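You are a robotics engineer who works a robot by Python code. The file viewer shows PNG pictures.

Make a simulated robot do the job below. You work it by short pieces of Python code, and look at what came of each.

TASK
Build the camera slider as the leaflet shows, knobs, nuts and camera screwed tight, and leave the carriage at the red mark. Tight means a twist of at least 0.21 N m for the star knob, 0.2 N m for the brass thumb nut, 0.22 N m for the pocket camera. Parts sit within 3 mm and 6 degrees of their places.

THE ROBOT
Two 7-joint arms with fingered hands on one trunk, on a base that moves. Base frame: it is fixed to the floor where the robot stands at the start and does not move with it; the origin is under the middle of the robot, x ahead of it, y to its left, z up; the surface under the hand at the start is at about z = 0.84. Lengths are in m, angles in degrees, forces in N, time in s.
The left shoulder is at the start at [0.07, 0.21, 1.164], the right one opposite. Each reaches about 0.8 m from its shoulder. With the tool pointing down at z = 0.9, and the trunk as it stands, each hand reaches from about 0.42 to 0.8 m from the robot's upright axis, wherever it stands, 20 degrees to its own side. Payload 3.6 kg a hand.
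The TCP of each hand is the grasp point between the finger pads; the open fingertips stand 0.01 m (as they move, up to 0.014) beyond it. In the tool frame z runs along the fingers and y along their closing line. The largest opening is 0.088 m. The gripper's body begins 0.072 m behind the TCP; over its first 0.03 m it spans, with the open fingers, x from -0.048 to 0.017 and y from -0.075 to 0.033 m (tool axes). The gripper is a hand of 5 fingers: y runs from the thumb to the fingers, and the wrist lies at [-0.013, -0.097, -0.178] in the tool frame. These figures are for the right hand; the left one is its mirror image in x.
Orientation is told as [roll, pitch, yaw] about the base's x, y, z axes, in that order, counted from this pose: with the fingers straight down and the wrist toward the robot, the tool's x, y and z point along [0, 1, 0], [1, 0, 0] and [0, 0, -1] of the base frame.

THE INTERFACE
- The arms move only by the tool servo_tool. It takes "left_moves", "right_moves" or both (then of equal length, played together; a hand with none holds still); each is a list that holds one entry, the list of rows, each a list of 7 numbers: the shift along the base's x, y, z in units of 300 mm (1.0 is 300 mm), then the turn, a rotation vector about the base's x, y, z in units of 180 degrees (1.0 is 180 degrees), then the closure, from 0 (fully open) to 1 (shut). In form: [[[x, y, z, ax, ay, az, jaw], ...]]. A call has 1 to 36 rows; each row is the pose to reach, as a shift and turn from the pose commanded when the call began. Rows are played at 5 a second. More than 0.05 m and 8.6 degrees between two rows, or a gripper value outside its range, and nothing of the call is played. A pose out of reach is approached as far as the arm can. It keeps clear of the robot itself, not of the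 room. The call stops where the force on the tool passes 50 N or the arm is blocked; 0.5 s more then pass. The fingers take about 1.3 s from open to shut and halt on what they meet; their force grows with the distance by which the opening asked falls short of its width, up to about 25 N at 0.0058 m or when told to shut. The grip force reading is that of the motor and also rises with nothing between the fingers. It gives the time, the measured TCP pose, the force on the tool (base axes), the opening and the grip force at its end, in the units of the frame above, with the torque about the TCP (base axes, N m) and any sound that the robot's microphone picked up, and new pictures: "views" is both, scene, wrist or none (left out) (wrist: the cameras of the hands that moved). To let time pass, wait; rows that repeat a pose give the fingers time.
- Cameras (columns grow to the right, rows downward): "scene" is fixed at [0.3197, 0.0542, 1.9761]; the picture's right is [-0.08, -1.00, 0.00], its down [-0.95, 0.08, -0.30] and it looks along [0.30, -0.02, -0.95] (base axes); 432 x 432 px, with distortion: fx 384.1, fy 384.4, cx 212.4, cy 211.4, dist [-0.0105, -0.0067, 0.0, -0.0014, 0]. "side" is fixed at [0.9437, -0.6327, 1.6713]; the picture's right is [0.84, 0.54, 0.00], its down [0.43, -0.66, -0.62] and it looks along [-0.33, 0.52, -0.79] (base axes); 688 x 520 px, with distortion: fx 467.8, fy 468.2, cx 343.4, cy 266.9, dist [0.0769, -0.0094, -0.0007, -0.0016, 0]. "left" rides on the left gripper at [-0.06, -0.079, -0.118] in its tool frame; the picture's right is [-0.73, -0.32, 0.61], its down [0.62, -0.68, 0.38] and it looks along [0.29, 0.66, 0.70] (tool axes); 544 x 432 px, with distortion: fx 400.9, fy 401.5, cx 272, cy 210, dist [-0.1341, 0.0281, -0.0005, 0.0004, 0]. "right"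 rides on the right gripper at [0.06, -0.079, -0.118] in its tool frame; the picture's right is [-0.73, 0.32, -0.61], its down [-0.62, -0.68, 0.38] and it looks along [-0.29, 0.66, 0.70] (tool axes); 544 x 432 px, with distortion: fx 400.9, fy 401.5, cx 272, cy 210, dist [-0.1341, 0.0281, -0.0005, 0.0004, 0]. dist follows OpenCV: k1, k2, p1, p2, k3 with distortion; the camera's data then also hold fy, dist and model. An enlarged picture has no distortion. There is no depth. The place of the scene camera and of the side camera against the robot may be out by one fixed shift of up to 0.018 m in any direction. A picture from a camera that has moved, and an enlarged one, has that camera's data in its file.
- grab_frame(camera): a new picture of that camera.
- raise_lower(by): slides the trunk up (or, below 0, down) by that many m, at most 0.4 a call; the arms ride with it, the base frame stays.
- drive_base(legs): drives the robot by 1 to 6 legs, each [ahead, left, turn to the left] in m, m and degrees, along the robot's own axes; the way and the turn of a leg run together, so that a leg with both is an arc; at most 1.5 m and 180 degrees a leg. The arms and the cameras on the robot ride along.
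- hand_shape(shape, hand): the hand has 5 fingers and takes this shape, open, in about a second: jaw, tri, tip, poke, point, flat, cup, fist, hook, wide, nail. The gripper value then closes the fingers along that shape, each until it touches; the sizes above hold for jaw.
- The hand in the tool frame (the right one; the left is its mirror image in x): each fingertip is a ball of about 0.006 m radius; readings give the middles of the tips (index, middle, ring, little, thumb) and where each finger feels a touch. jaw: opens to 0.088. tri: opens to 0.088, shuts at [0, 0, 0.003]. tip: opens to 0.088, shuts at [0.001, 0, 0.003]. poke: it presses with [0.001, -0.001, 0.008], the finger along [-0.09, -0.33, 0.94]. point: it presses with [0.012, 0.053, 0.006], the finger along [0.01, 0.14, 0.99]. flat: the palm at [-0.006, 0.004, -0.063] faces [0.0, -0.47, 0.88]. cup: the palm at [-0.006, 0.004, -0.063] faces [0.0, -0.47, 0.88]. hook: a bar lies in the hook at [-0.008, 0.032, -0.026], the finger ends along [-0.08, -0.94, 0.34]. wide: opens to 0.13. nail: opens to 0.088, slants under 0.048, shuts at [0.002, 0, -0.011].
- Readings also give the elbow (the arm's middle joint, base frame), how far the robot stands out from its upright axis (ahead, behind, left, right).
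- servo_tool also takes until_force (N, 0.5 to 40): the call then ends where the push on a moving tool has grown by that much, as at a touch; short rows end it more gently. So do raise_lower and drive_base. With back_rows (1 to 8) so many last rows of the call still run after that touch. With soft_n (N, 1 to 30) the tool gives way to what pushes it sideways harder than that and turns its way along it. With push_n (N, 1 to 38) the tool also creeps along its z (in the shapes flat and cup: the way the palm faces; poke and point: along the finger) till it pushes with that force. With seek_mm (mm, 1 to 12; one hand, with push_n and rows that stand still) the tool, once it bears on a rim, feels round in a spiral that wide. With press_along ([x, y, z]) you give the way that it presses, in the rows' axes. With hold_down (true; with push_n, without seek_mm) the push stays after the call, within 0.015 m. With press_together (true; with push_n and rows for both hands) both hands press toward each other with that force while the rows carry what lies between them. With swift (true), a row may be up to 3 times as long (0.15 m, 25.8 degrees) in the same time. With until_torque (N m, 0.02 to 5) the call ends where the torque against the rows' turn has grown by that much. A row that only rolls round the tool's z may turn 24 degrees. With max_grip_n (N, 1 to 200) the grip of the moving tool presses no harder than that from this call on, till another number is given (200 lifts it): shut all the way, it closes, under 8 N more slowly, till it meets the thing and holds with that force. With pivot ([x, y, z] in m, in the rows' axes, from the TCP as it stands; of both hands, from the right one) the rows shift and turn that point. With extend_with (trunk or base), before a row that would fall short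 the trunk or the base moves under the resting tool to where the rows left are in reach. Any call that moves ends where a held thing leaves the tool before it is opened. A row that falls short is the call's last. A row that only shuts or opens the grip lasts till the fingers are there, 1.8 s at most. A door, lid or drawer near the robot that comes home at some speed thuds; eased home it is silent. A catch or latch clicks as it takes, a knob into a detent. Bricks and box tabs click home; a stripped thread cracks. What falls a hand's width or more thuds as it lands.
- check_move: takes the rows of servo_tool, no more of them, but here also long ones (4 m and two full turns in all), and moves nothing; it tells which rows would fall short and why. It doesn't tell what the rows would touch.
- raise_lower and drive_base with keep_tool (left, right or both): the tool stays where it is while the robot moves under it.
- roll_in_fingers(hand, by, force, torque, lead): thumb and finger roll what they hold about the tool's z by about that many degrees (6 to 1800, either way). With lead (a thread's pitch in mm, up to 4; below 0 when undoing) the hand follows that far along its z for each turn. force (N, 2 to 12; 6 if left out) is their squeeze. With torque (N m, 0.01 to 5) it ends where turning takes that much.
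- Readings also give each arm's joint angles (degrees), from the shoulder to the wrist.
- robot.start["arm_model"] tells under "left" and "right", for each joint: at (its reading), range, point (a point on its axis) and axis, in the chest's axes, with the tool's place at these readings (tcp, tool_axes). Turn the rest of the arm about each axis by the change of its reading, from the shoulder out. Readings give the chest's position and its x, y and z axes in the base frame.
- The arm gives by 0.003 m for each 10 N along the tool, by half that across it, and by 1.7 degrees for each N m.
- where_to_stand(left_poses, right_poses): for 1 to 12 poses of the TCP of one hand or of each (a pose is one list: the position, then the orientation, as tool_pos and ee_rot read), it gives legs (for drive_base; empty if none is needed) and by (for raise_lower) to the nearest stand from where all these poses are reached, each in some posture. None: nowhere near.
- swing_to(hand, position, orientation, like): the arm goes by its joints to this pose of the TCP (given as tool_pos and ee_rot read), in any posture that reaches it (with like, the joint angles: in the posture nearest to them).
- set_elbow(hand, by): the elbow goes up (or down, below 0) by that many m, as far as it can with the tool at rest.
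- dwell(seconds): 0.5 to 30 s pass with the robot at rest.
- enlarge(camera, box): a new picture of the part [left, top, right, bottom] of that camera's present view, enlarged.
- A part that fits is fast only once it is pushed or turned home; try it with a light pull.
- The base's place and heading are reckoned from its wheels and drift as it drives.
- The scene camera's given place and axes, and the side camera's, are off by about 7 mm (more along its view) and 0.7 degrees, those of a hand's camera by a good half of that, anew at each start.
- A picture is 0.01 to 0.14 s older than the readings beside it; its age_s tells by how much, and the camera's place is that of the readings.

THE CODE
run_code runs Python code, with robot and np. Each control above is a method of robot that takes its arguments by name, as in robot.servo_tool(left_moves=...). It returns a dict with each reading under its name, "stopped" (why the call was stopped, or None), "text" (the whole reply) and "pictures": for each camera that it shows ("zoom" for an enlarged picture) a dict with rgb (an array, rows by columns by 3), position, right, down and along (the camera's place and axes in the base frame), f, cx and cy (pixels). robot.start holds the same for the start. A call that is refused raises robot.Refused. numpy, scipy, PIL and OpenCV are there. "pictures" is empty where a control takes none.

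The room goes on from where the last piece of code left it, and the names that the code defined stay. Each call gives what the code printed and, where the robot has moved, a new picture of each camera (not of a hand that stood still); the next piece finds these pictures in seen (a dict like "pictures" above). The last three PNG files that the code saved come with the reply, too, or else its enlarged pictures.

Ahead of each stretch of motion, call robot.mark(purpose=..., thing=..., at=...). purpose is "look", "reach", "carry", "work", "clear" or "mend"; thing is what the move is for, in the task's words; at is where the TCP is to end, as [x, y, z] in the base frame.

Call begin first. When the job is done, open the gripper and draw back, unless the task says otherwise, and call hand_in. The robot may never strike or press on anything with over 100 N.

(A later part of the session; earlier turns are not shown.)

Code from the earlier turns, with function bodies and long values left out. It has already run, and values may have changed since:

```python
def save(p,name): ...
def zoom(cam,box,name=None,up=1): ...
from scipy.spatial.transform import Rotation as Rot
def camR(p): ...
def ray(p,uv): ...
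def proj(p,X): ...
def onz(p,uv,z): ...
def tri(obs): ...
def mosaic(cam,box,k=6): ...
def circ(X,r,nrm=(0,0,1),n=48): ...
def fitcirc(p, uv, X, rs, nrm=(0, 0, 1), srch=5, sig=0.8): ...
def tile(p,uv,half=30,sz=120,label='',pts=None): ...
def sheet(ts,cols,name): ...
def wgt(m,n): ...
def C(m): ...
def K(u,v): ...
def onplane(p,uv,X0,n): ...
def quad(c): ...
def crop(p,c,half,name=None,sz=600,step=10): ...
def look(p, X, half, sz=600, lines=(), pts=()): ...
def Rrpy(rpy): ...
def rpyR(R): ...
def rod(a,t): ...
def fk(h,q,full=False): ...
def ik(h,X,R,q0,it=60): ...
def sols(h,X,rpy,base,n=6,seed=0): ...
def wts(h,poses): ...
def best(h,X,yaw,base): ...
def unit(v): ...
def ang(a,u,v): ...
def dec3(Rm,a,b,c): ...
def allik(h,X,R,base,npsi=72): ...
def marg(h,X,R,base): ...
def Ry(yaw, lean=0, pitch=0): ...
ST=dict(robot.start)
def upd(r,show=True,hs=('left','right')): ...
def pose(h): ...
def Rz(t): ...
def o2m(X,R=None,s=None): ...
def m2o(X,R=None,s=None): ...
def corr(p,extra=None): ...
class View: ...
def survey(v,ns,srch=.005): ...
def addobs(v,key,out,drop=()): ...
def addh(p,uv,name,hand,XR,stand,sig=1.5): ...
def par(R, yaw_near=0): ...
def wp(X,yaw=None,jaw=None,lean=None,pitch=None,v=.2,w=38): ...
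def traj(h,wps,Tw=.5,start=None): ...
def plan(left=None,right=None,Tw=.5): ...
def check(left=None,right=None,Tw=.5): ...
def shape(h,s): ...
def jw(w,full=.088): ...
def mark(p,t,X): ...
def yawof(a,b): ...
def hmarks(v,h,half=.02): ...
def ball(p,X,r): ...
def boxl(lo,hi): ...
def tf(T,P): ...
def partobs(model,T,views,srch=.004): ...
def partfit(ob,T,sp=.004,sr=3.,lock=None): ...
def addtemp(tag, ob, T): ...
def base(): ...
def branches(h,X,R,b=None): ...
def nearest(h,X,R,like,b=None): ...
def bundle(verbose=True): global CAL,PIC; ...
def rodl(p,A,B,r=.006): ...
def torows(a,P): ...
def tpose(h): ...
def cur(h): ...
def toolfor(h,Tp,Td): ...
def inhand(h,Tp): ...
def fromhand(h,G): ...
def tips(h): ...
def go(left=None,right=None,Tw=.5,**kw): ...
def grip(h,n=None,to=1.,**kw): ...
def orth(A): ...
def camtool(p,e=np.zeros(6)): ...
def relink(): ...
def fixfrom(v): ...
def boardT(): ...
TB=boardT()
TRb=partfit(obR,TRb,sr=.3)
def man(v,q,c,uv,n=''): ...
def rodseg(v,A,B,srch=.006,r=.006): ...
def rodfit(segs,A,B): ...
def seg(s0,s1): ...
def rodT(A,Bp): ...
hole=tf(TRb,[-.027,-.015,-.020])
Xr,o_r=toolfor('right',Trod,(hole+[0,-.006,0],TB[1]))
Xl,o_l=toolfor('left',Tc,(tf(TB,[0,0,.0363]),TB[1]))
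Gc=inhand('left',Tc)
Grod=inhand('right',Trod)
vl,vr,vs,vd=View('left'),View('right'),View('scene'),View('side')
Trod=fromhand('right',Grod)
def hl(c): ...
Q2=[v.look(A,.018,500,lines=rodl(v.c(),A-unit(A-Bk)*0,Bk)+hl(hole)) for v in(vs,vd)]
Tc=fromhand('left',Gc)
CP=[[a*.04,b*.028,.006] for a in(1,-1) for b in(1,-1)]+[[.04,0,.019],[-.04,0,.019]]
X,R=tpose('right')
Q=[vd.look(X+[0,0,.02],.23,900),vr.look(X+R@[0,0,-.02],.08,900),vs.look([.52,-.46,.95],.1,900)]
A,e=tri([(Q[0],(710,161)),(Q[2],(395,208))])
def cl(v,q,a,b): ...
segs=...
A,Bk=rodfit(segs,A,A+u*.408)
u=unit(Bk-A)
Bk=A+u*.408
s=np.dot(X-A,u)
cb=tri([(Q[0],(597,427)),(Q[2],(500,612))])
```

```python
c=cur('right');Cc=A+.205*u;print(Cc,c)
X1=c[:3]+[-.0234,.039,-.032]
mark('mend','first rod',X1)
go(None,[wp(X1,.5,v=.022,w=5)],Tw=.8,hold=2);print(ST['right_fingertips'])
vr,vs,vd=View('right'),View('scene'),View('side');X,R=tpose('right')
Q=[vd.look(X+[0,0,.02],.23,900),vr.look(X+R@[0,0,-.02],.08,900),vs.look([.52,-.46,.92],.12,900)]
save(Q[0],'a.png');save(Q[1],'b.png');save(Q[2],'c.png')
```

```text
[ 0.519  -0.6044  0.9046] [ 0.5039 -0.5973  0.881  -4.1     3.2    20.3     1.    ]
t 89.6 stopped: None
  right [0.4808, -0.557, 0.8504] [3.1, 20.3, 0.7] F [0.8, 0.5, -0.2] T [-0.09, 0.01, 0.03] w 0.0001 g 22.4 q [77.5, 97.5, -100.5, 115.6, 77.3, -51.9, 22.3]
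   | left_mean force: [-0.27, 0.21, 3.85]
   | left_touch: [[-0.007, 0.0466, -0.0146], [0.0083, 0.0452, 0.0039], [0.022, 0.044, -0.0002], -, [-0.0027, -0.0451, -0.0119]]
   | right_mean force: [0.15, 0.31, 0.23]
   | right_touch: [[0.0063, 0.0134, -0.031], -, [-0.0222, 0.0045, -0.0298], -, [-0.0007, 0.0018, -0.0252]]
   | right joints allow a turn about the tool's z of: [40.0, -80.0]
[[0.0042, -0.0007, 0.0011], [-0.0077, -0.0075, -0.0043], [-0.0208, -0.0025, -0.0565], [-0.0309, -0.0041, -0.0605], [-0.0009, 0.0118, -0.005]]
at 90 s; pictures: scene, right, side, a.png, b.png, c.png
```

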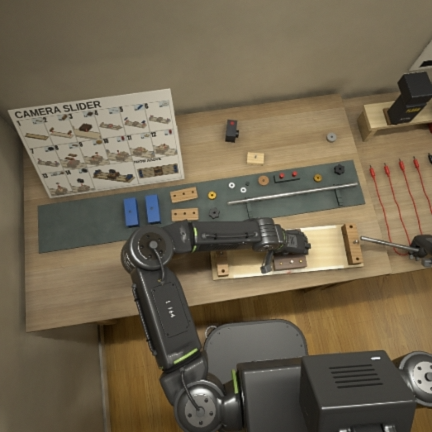

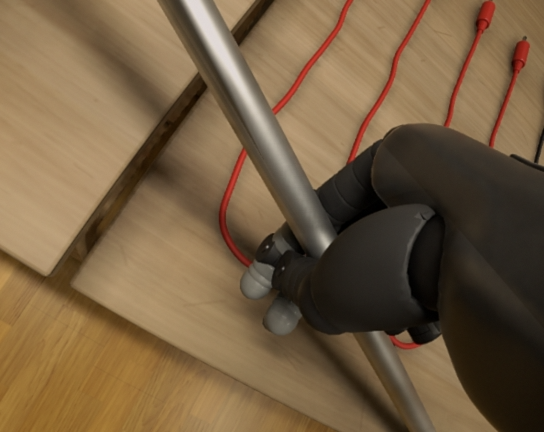

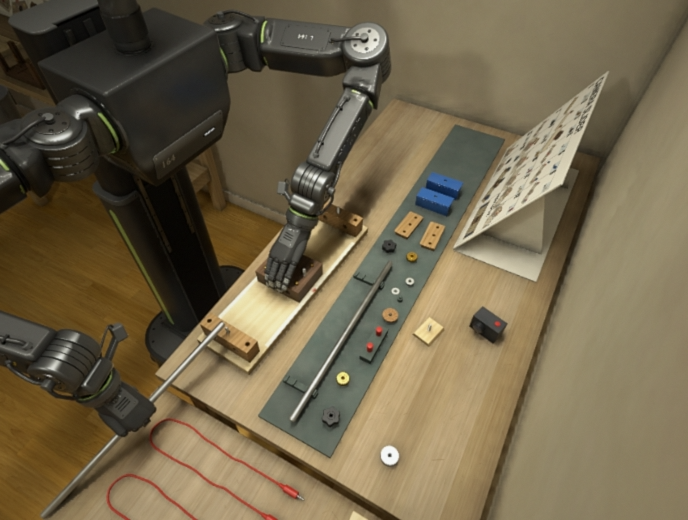

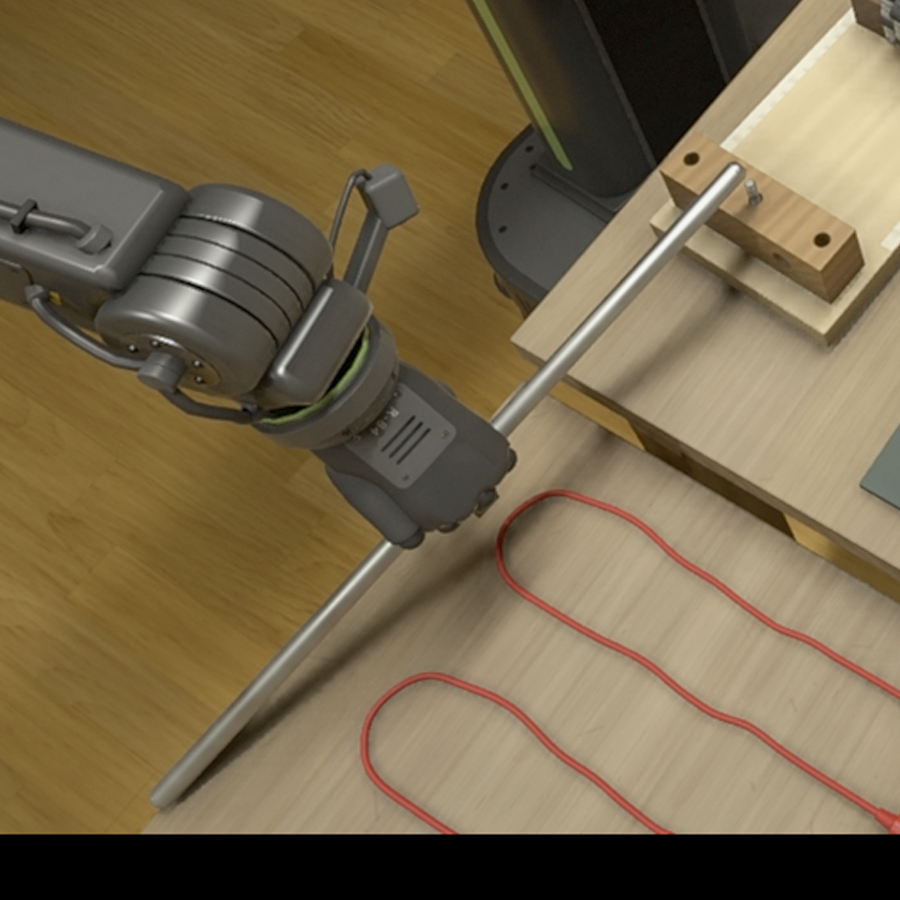

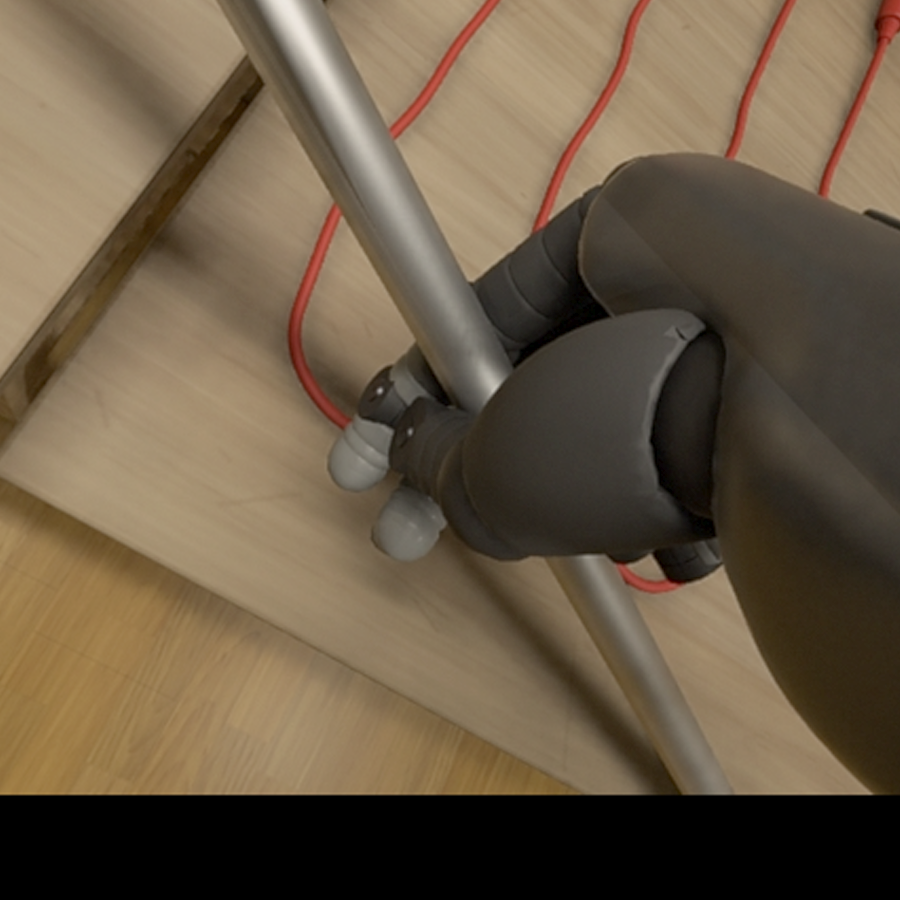

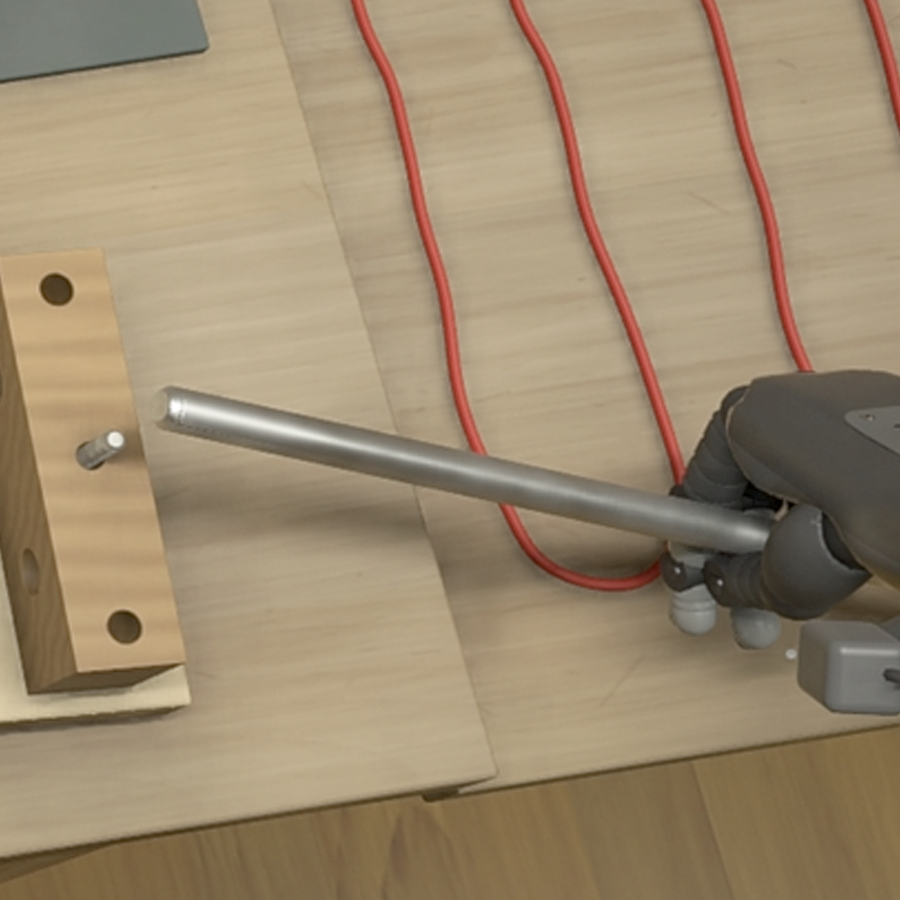

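```python
A,e=tri([(Q[0],(737,170)),(Q[2],(163,406))]);print('tip',A,e)
segs=[cl(vd,Q[0],(705,207),(512,415)),cl(vd,Q[0],(380,562),(175,785)),cl(vr,Q[1],(280,20),(450,335)),cl(vr,Q[1],(592,585),(700,780)),cl(vs,Q[2],(220,416),(700,520))]
u=unit(X+R@[0,.007,-.027]-A);A,Bk=rodfit(segs,A,A+u*.408);u=unit(Bk-A);Bk=A+u*.408;print('rear',Bk)
s=np.dot(X-A,u);print('along',s,'in tool: point',R.T@(A+s*u-X),'dir',R.T@-u)
print('edge',onz(Q[0],(143,832),.798),onz(Q[0],(380,560),.798),onz(Q[1],(575,793),.798),onz(Q[1],(0,478),.798),'cable2',onz(Q[0],(368,722),.8),onz(Q[0],(505,530),.8))
rf=vr.c(vr.full);print('cable3 from earlier', onz(rf,(440,345),.8))
```

```text
tip [ 0.5342 -0.3777  0.9414] [0.64, 0.64]
rod tip [ 0.5349 -0.3777  0.9426] rear [ 0.4577 -0.7521  0.8032] yaw -11.64 rise 20.03 res [-0.26  0.68 -0.29 -0.01  0.87  1.43  0.85  0.78  0.09 -0.54]
rear [ 0.4575 -0.7531  0.8029]
along 0.20770631930678865 in tool: point [-0.0099  0.0063 -0.0261] dir [ 0.9376  0.0694 -0.3407]
edge [ 0.4594 -0.7636  0.798 ] [ 0.453  -0.6128  0.798 ] [ 0.4527 -0.676   0.798 ] [ 0.4418 -0.5008  0.798 ] cable2 [ 0.5126 -0.6712  0.8   ] [ 0.4982 -0.5657  0.8   ]
cable3 from earlier [ 0.5286 -0.6966  0.8   ]
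at 90 s; pictures: none, as the robot has not moved
```

```python
Trod=rodT(A,Bk);Grod=inhand('right',Trod)
def rodgoal(tip,yaw=0,rise=0): return (np.array(tip),TB[1]@Rot.from_euler('xz',[rise,yaw],degrees=True).as_matrix())
Xa,oa=toolfor('right',Trod,rodgoal([.522,-.408,.932],-7,10));Xb,ob_=toolfor('right',Trod,rodgoal(hole+[0,-.016,.002]));print(Xa,oa,Xb,ob_)
pr=[wp(Xa,v=.03,w=7,**oa),wp(Xb,v=.03,w=7,**ob_)]
r=check(None,pr+[wp(Xb+[0,.16,0])])
if 'every row' in r['text']:
    mark('mend','first rod',Xb);go(None,pr,Tw=.8,hold=3);print(ST['right_fingertips'])
    vl,vr,vs,vd=View('left'),View('right'),View('scene'),View('side');X,R=tpose('right');Trod=fromhand('right',Grod);A=Trod[0];Bk=tf(Trod,[0,-.408,0])
    Q=[v.look(A,.03,600,lines=rodl(v.c(),A,Bk)+hl(hole)) for v in(vs,vd)]+[v.look(tf(Trod,[0,-.15,0]),.03,600,lines=rodl(v.c(),A,Bk)) for v in(vs,vd)]
    sheet([q['rgb'] for q in Q],2,'a.png')
```

```text
[ 0.4802 -0.6048  0.8731] {'yaw': np.float64(1.3066876334400885), 'lean': np.float64(-7.486365347386689), 'pitch': np.float64(22.12001798375565)} [ 0.4863 -0.6103  0.8592] {'yaw': np.float64(4.142271951625701), 'lean': np.float64(-18.258780796531077), 'pitch': np.float64(23.241172100809454)}
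24 rows: every row is in reach
right fingertips at the last pose, as now bent (base frame): [[0.486, -0.447, 0.858], [0.482, -0.457, 0.869], [0.507, -0.451, 0.916], [0.51, -0.459, 0.923], [0.5, -0.449, 0.86]]
t 94.5 stopped: None
  right [0.4873, -0.6096, 0.8598] [-18.0, 23.2, 3.8] F [-0.4, 0.3, -0.5] T [0.01, 0.02, 0.02] w 0.0001 g 9.9 q [75.4, 95.5, -96.7, 116.3, 60.6, -61.9, 17.5]
   | left_mean force: [-0.53, -0.2, 4.29]
   | left_touch: [[-0.0077, 0.0452, -0.0141], [0.0092, 0.0455, 0.0041], [0.0215, 0.0443, 0.0008], -, [-0.0019, -0.045, -0.0114]]
   | right_mean force: [0.31, 0.27, -0.21]
   | right joints allow a turn about the tool's z of: [30.0, -70.0]
[[0.007, -0.0004, 0.002], [-0.0076, -0.0062, -0.0021], [-0.021, -0.0029, -0.0548], [-0.0309, -0.0041, -0.0605], [0.0004, 0.0113, -0.0046]]
at 95 s; pictures: scene, right, side, a.png
```

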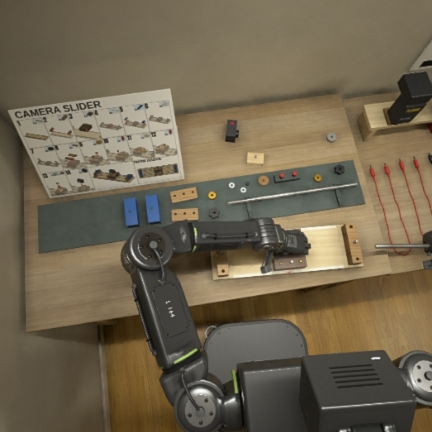

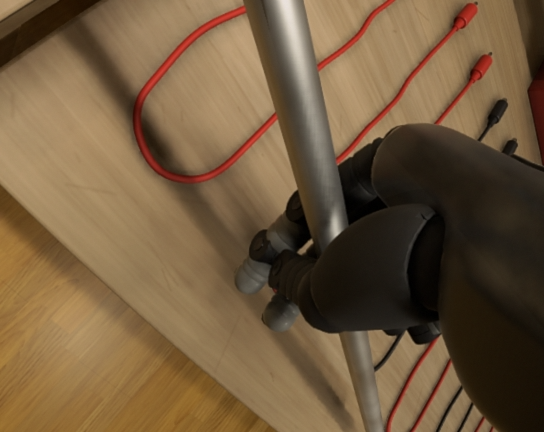

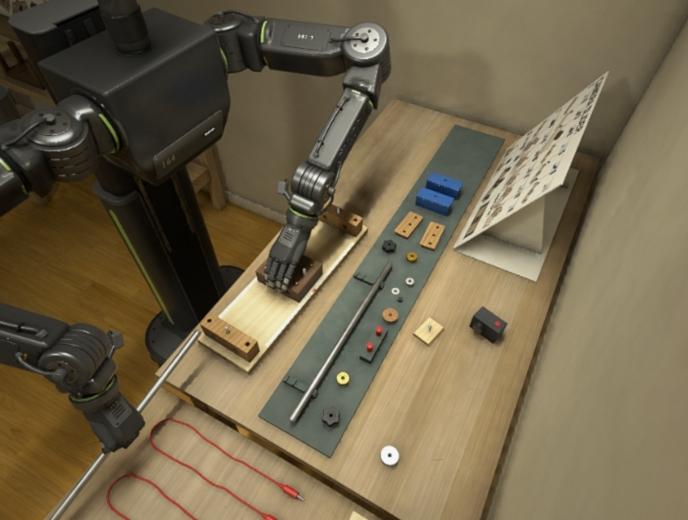

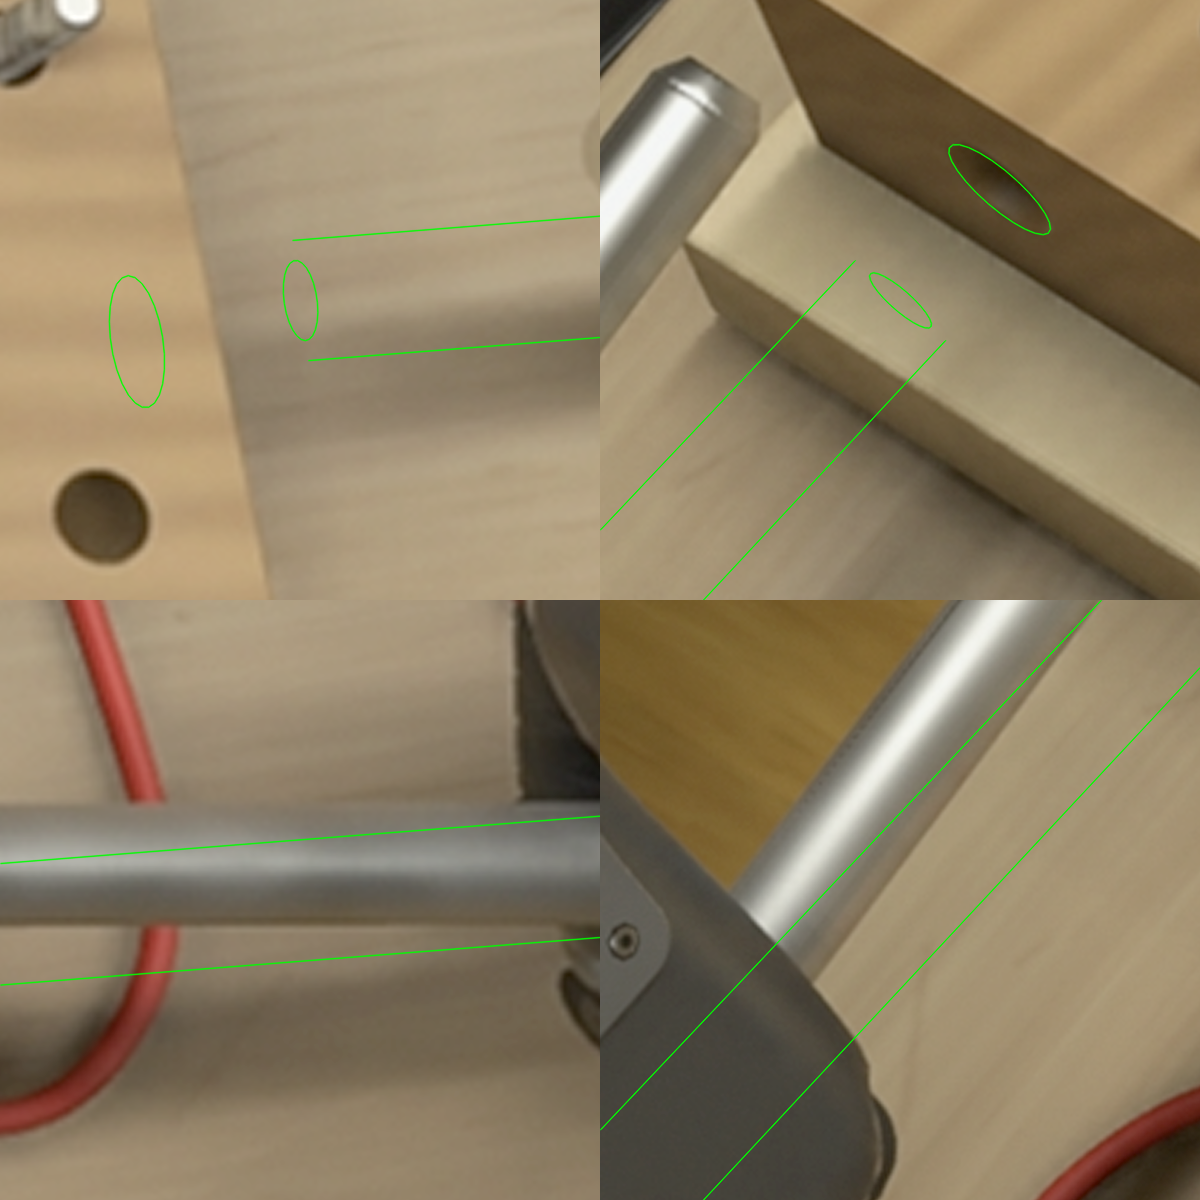

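```python
Q=[vd.look(X+[0,0,.02],.23,900),vr.look(X+R@[0,0,-.02],.08,900),vs.look([.52,-.49,.92],.1,900)]
save(Q[0],'a.png');save(Q[1],'b.png');save(Q[2],'c.png')
```

```text
at 95 s; pictures: a.png, b.png, c.png
```

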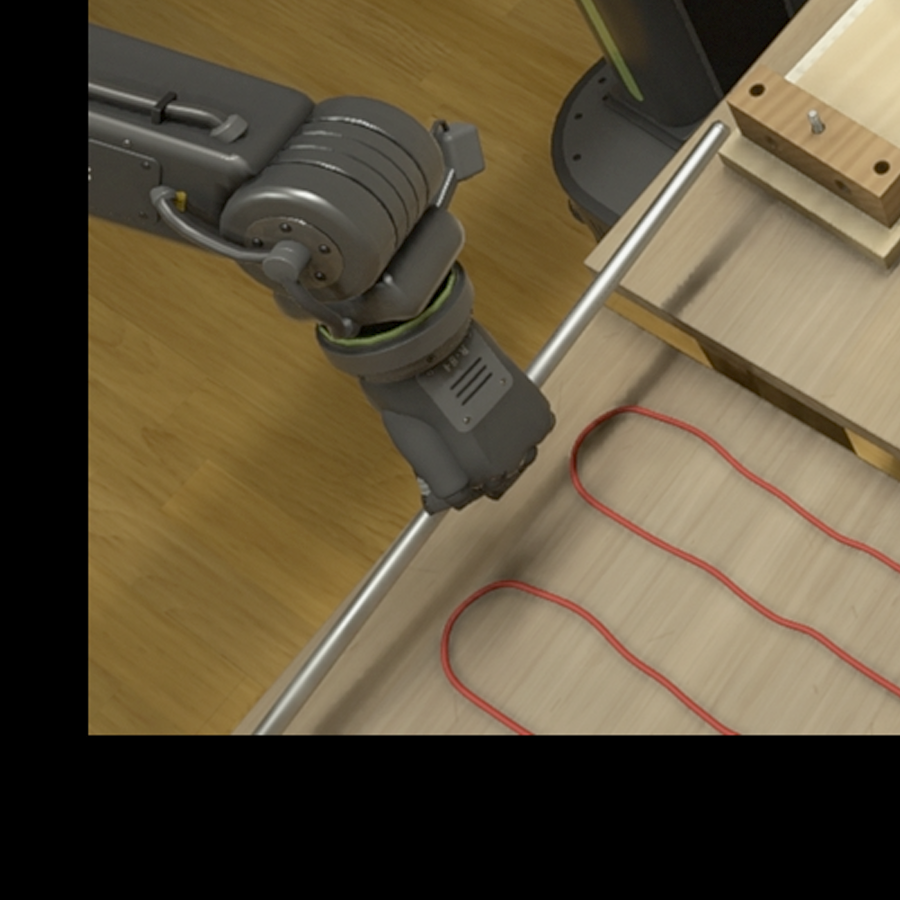

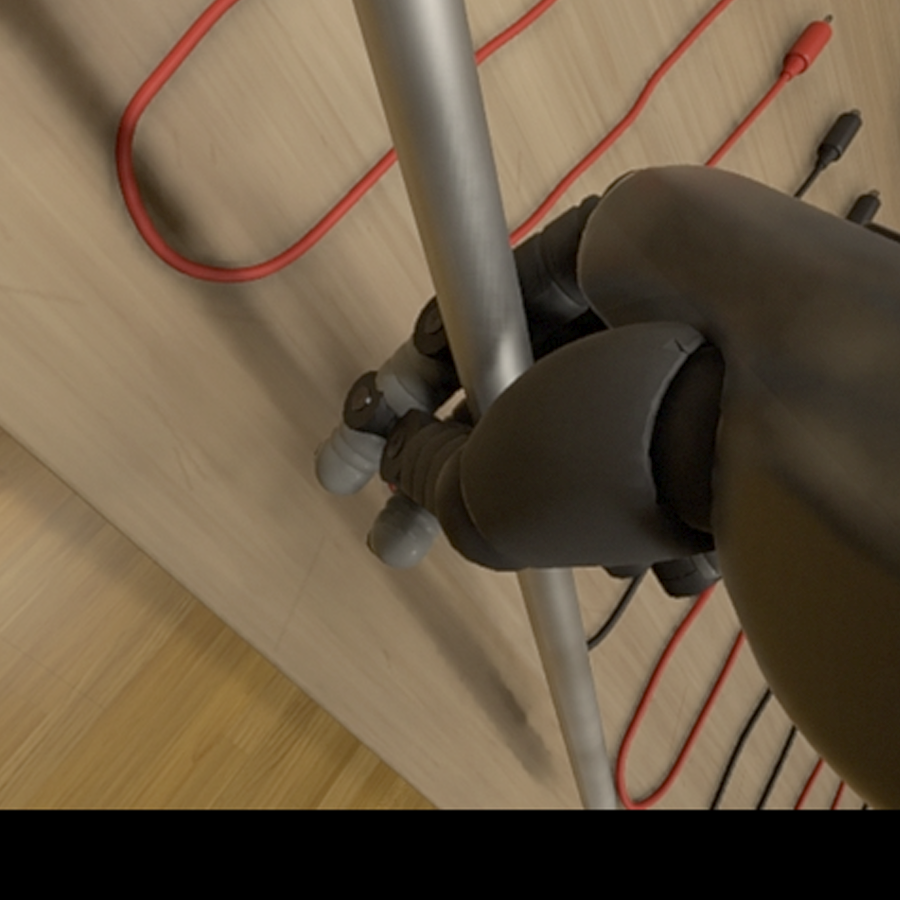

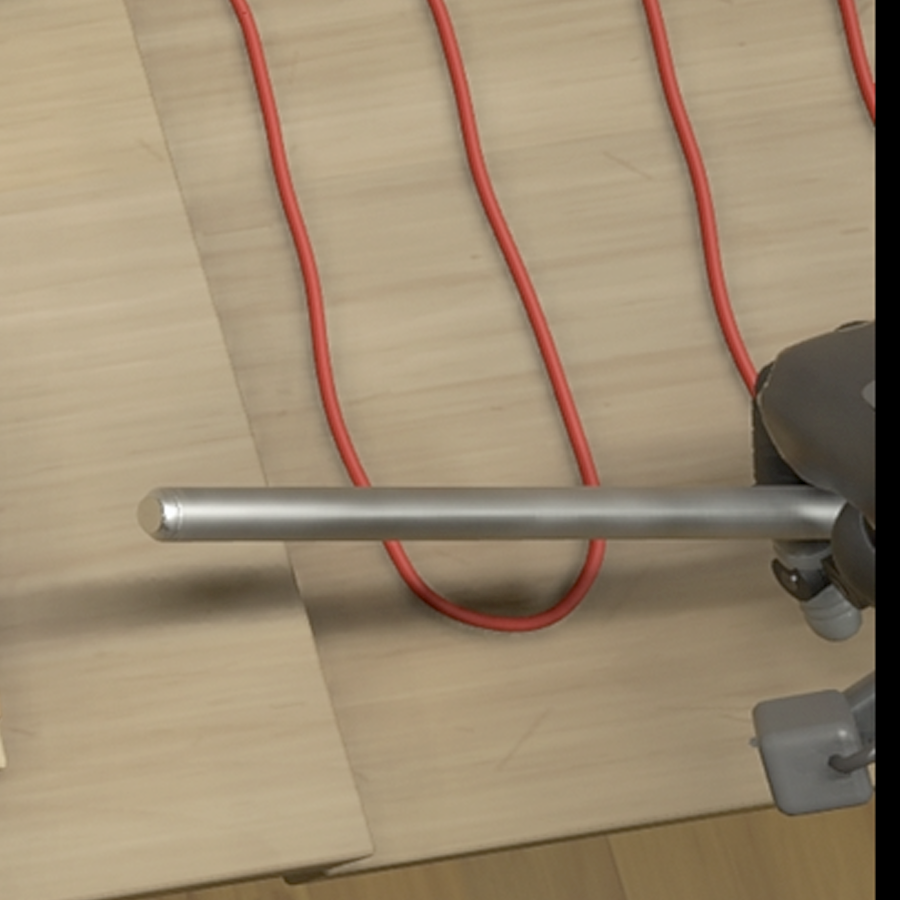

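```python
A,e=tri([(Q[0],(724,125)),(Q[2],(151,514))]);print('tip',A,e)
segs=[cl(vd,Q[0],(697,166),(540,371)),cl(vd,Q[0],(418,532),(272,725)),cl(vr,Q[1],(411,15),(490,330)),cl(vr,Q[1],(549,585),(598,795)),cl(vs,Q[2],(200,514),(740,513))]
u=unit(X+R@[0,.007,-.027]-A);A,Bk=rodfit(segs,A,A+u*.408);u=unit(Bk-A);Bk=A+u*.408;print('rear',Bk)
s=np.dot(X-A,u);print('along',s,'in tool: point',R.T@(A+s*u-X),'dir',R.T@-u)
Trod=rodT(A,Bk);Grod=inhand('right',Trod)
Xb,ob_=toolfor('right',Trod,rodgoal(hole+[0,-.010,.003],0,1));print(Xb,ob_)
r=check(None,[wp(Xb,v=.03,w=7,**ob_),wp(Xb+[0,.16,0])])
```

```text
tip [ 0.5083 -0.4116  0.9401] [0.08, 0.08]
rod tip [ 0.5089 -0.4116  0.9381] rear [ 0.4967 -0.8005  0.8288] yaw -1.80 rise 15.68 res [-0.23  0.26  0.11 -0.16 -0.07 -0.49 -0.09  0.5   0.1  -0.08]
rear [ 0.4966 -0.8043  0.8278]
along 0.21275879050121443 in tool: point [-0.0149  0.0057 -0.0218] dir [ 0.8231 -0.0202 -0.5676]
[ 0.4872 -0.609   0.8578] {'yaw': np.float64(-1.0159645233422876), 'lean': np.float64(-34.00671356158105), 'pitch': np.float64(23.815721022304473)}
19 rows: every row is in reach
right fingertips at the last pose, as now bent (base frame): [[0.485, -0.445, 0.853], [0.484, -0.455, 0.866], [0.507, -0.436, 0.912], [0.51, -0.441, 0.921], [0.499, -0.447, 0.857]]
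at 95 s; pictures: scene, side
```

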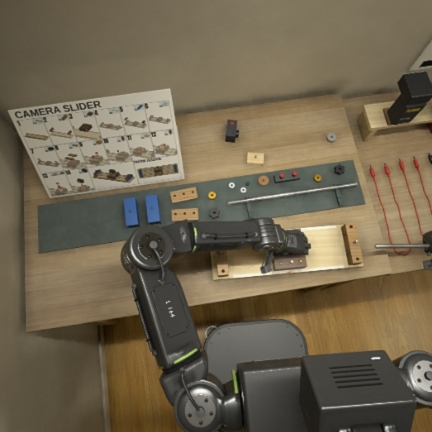

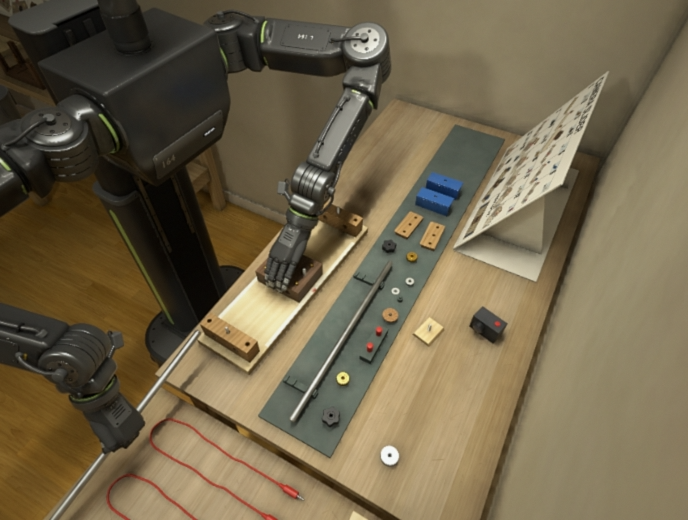

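```python
def rodlook(G,h='right',half=.03):
    global vl,vr,vs,vd,Trod,A,Bk,Q
    vl,vr,vs,vd=View('left'),View('right'),View('scene'),View('side');Trod=fromhand(h,G);A=Trod[0];Bk=tf(Trod,[0,-.408,0])
    Q=[v.look(A,half,600,lines=rodl(v.c(),A,Bk)+hl(hole)) for v in(vs,vd)]+[v.look(tf(Trod,[0,-.12,0]),half,600,lines=rodl(v.c(),A,Bk)) for v in(vs,vd)]
    sheet([q['rgb'] for q in Q],2,'a.png')
mark('mend','first rod',Xb);go(None,[wp(Xb,v=.02,w=4.5,**ob_)],Tw=1.,hold=3);print(ST['right_fingertips'])
rodlook(Grod)
```

```text
t 100.1 stopped: None
  right [0.4867, -0.6091, 0.8586] [-34.2, 23.9, -0.9] F [0.4, -0.4, -1.1] T [-0.01, 0.04, 0.02] w 0.0001 g 9.6 q [72.4, 90.9, -97.8, 121.7, 42.5, -72.8, 27.8]
   | left_mean force: [-0.99, -0.08, 4.02]
   | left_touch: [[-0.0069, 0.0462, -0.0135], [0.0087, 0.0453, 0.0042], [0.0219, 0.044, 0.0004], -, [-0.002, -0.0452, -0.0118]]
   | right_mean force: [0.22, -0.21, -0.02]
   | right joints allow a turn about the tool's z of: [10.0, -70.0]
[[0.007, -0.0004, 0.002], [-0.0076, -0.0062, -0.0021], [-0.021, -0.0029, -0.0548], [-0.0309, -0.0041, -0.0605], [0.0004, 0.0113, -0.0046]]
at 100 s; pictures: scene, right, side, a.png
```

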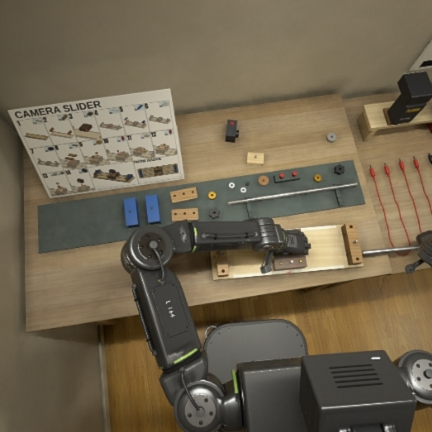

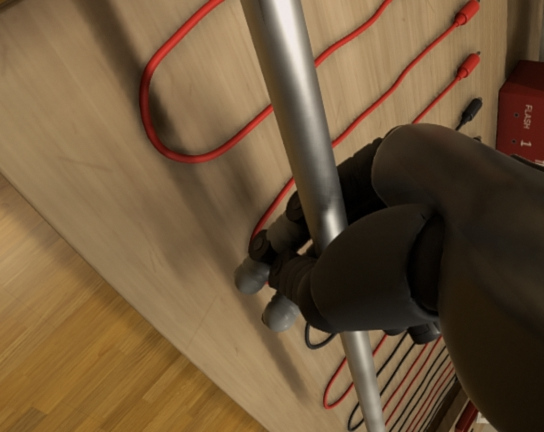

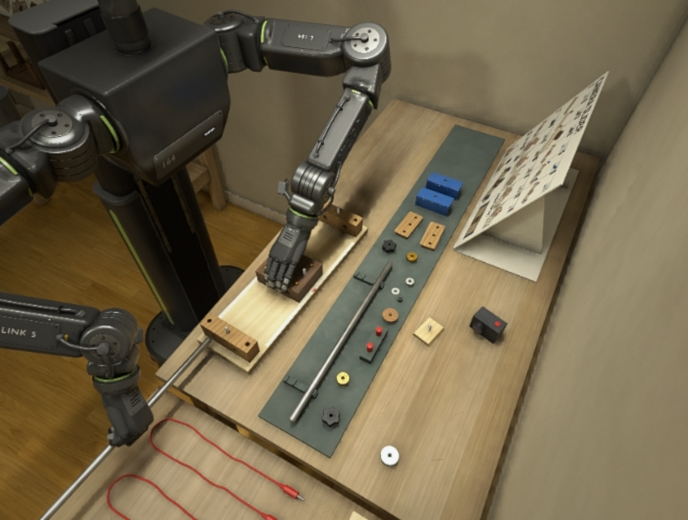

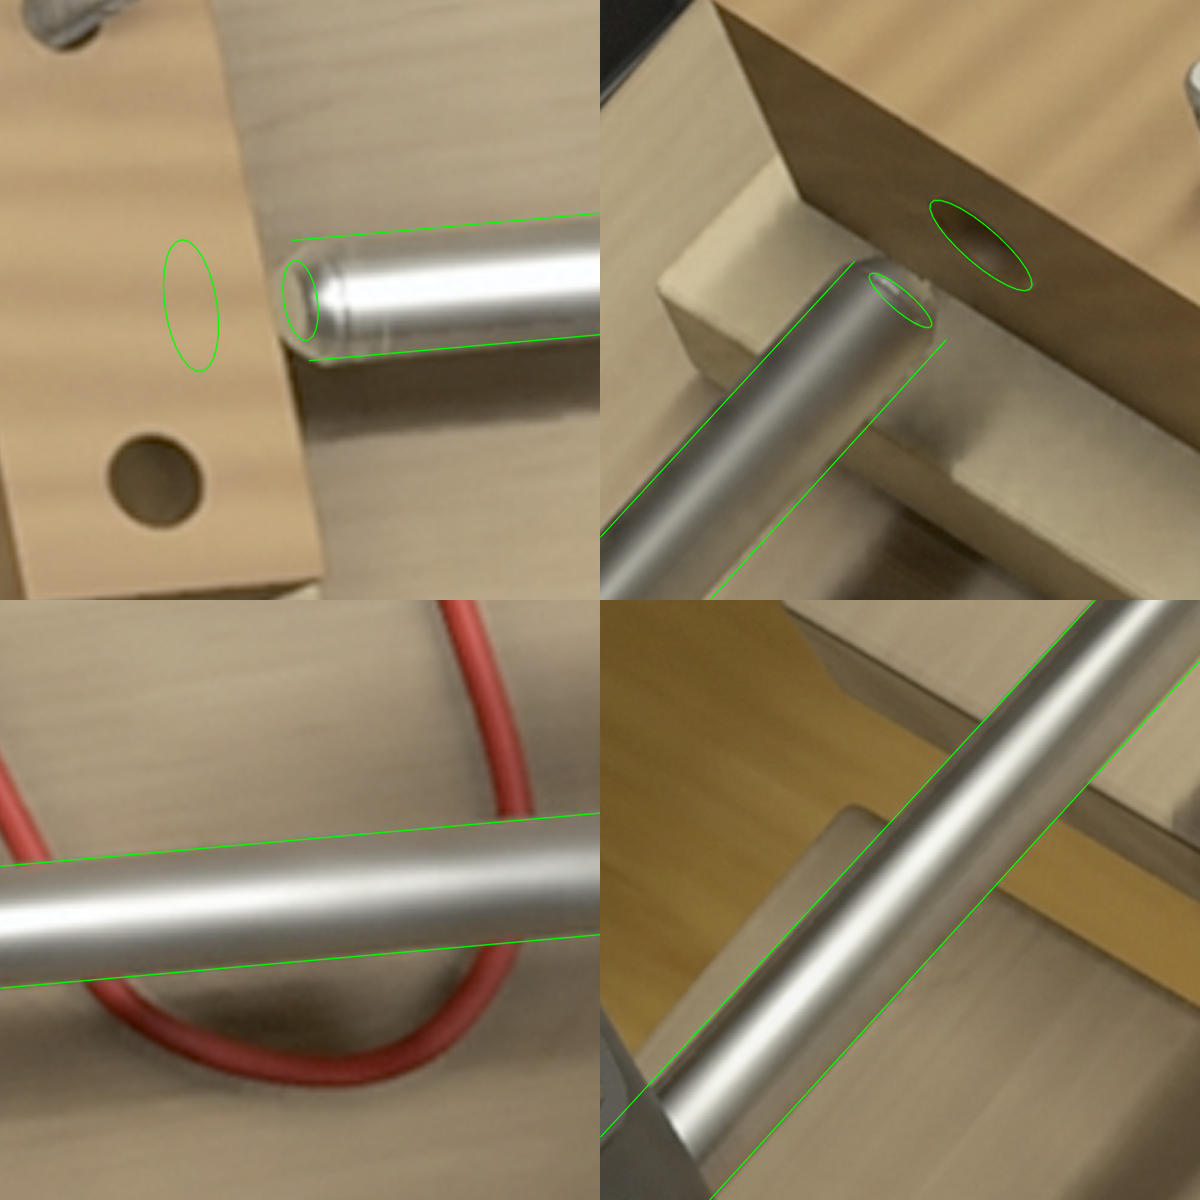

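```python
segs=[cl(vs,Q[0],(335,303),(590,277)),cl(vd,Q[1],(270,322),(80,541)),cl(vs,Q[2],(20,326),(580,277)),cl(vd,Q[3],(520,33),(105,507))]
A,Bk=rodfit(segs,A+[0,.0008,0],Bk);Trod=rodT(A,Bk);Grod=inhand('right',Trod)
Xb,ob_=toolfor('right',Trod,rodgoal(hole+[0,-.004,-.0002],0,0));print(Xb,ob_)
ey=TB[1][:,1]
mark('work','first rod',Xb+ey*.143)
go(None,[wp(Xb,v=.01,w=2,**ob_),wp(Xb+ey*.04,v=.015)],Tw=.4,until_force=3);print(ST['right_fingertips'])
rodlook(Grod)
```

```text
rod tip [ 0.5023 -0.3958  0.8834] rear [ 0.5029 -0.8046  0.8802] yaw 0.09 rise 0.44 res [ 0.15 -0.11  0.12 -0.69 -0.13  0.1   1.04 -0.48]
[ 0.4873 -0.604   0.8566] {'yaw': np.float64(-1.374726200385293), 'lean': np.float64(-34.68360044111997), 'pitch': np.float64(23.891631264531796)}
t 104.1 stopped: None
  right [0.4884, -0.5655, 0.8556] [-34.7, 23.6, -1.1] F [-0.1, -0.4, -0.1] T [-0.05, 0.01, -0.01] w 0.0001 g 10.3 q [71.0, 86.2, -97.4, 126.6, 40.0, -79.4, 35.4]
   | left_touch: [[-0.0075, 0.0468, -0.0144], [0.009, 0.0443, 0.0039], [0.0219, 0.0441, -0.0006], -, [-0.0023, -0.0451, -0.0127]]
   | right joints allow a turn about the tool's z of: [0.0, -100.0]
[[0.007, -0.0004, 0.002], [-0.0076, -0.0062, -0.0021], [-0.021, -0.0029, -0.0548], [-0.0309, -0.0041, -0.0605], [0.0004, 0.0113, -0.0046]]
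at 104 s; pictures: scene, right, side, a.png
```

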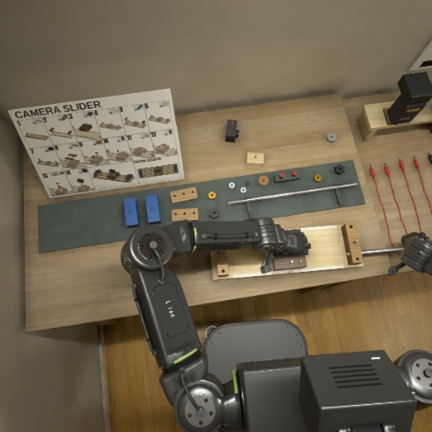

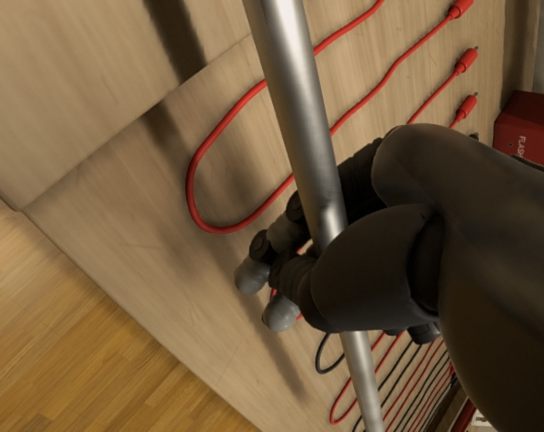

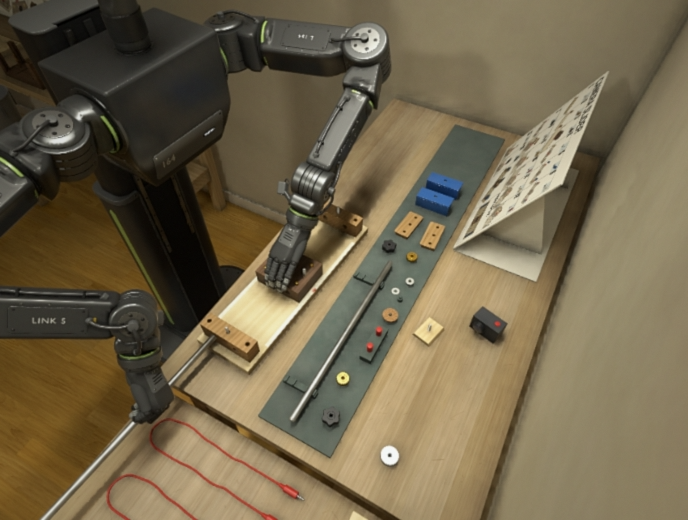

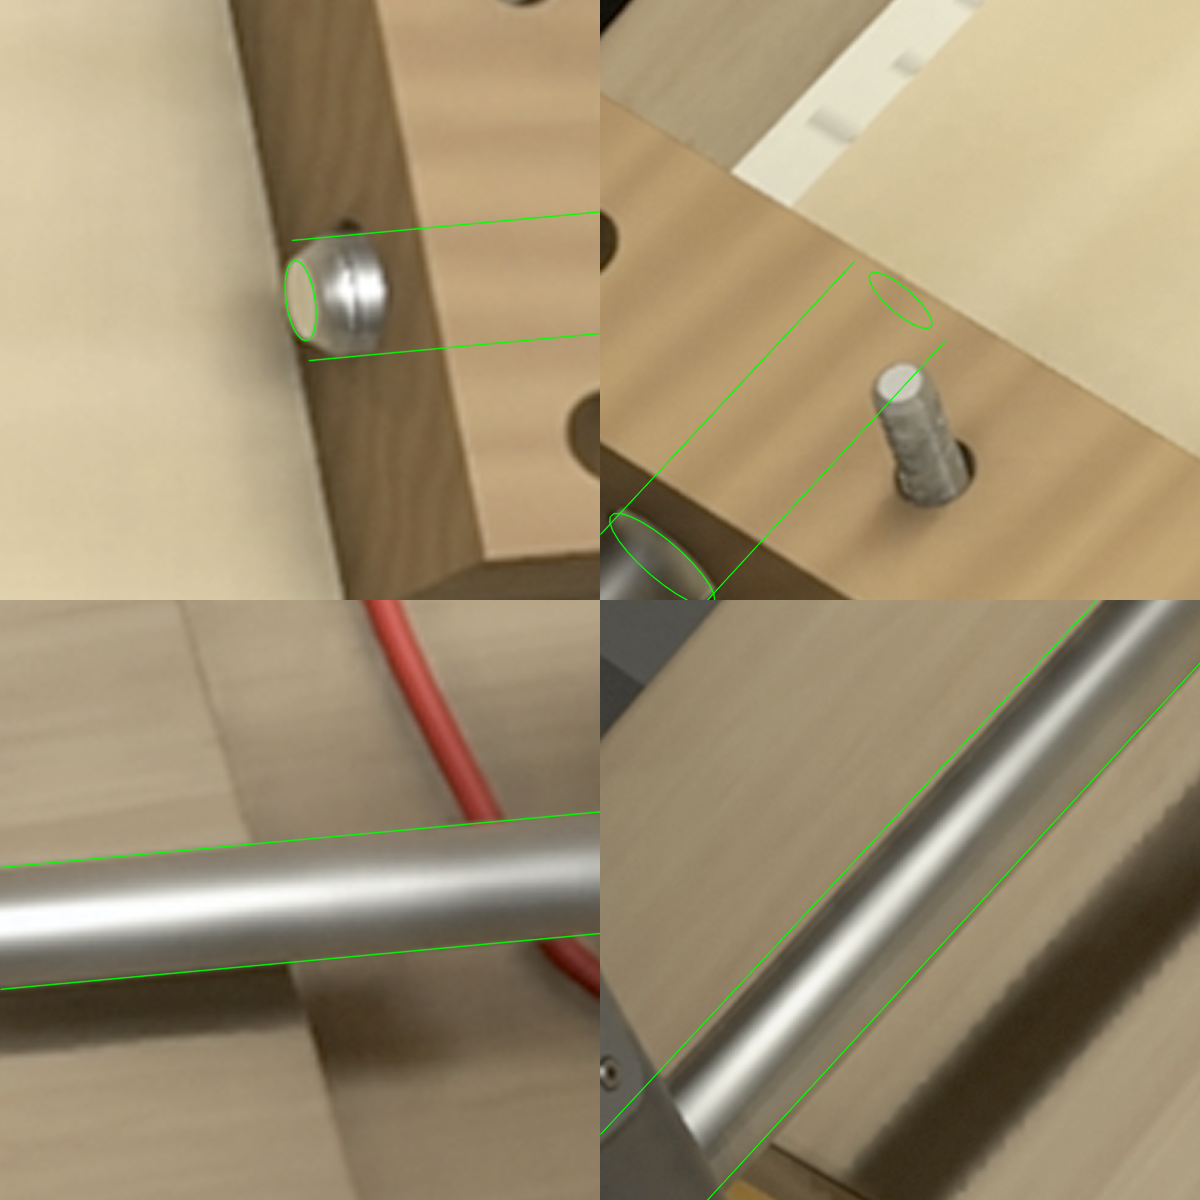

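```python
pr=[wp(Xb+ey*.143,v=.03,**ob_)]
r=check(None,pr)
if 'every row' in r['text']:
    go(None,pr,Tw=.5,until_force=4);print(ST['right_fingertips']);rodlook(Grod)
```

```text
20 rows: every row is in reach
right fingertips at the last pose, as now bent (base frame): [[0.485, -0.456, 0.852], [0.484, -0.466, 0.865], [0.508, -0.447, 0.911], [0.511, -0.453, 0.92], [0.499, -0.459, 0.856]]
t 109.1 stopped: None
  right [0.4892, -0.4594, 0.8557] [-34.7, 24.0, -1.6] F [0.0, 0.3, 0.2] T [0.02, 0.02, 0.02] w 0.0001 g 9.4 q [109.9, 59.3, -143.5, 132.4, 48.2, -81.1, 65.7]
   | left_touch: [[-0.0068, 0.0455, -0.0142], [0.0097, 0.0446, 0.0041], [0.0229, 0.0437, 0.0002], -, [-0.0015, -0.0457, -0.0109]]
   | right joints allow a turn about the tool's z of: [0.0, -110.0]
[[0.007, -0.0004, 0.002], [-0.0076, -0.0062, -0.0021], [-0.021, -0.0029, -0.0548], [-0.0309, -0.0041, -0.0605], [0.0004, 0.0113, -0.0046]]
at 109 s; pictures: scene, right, side, a.png
```

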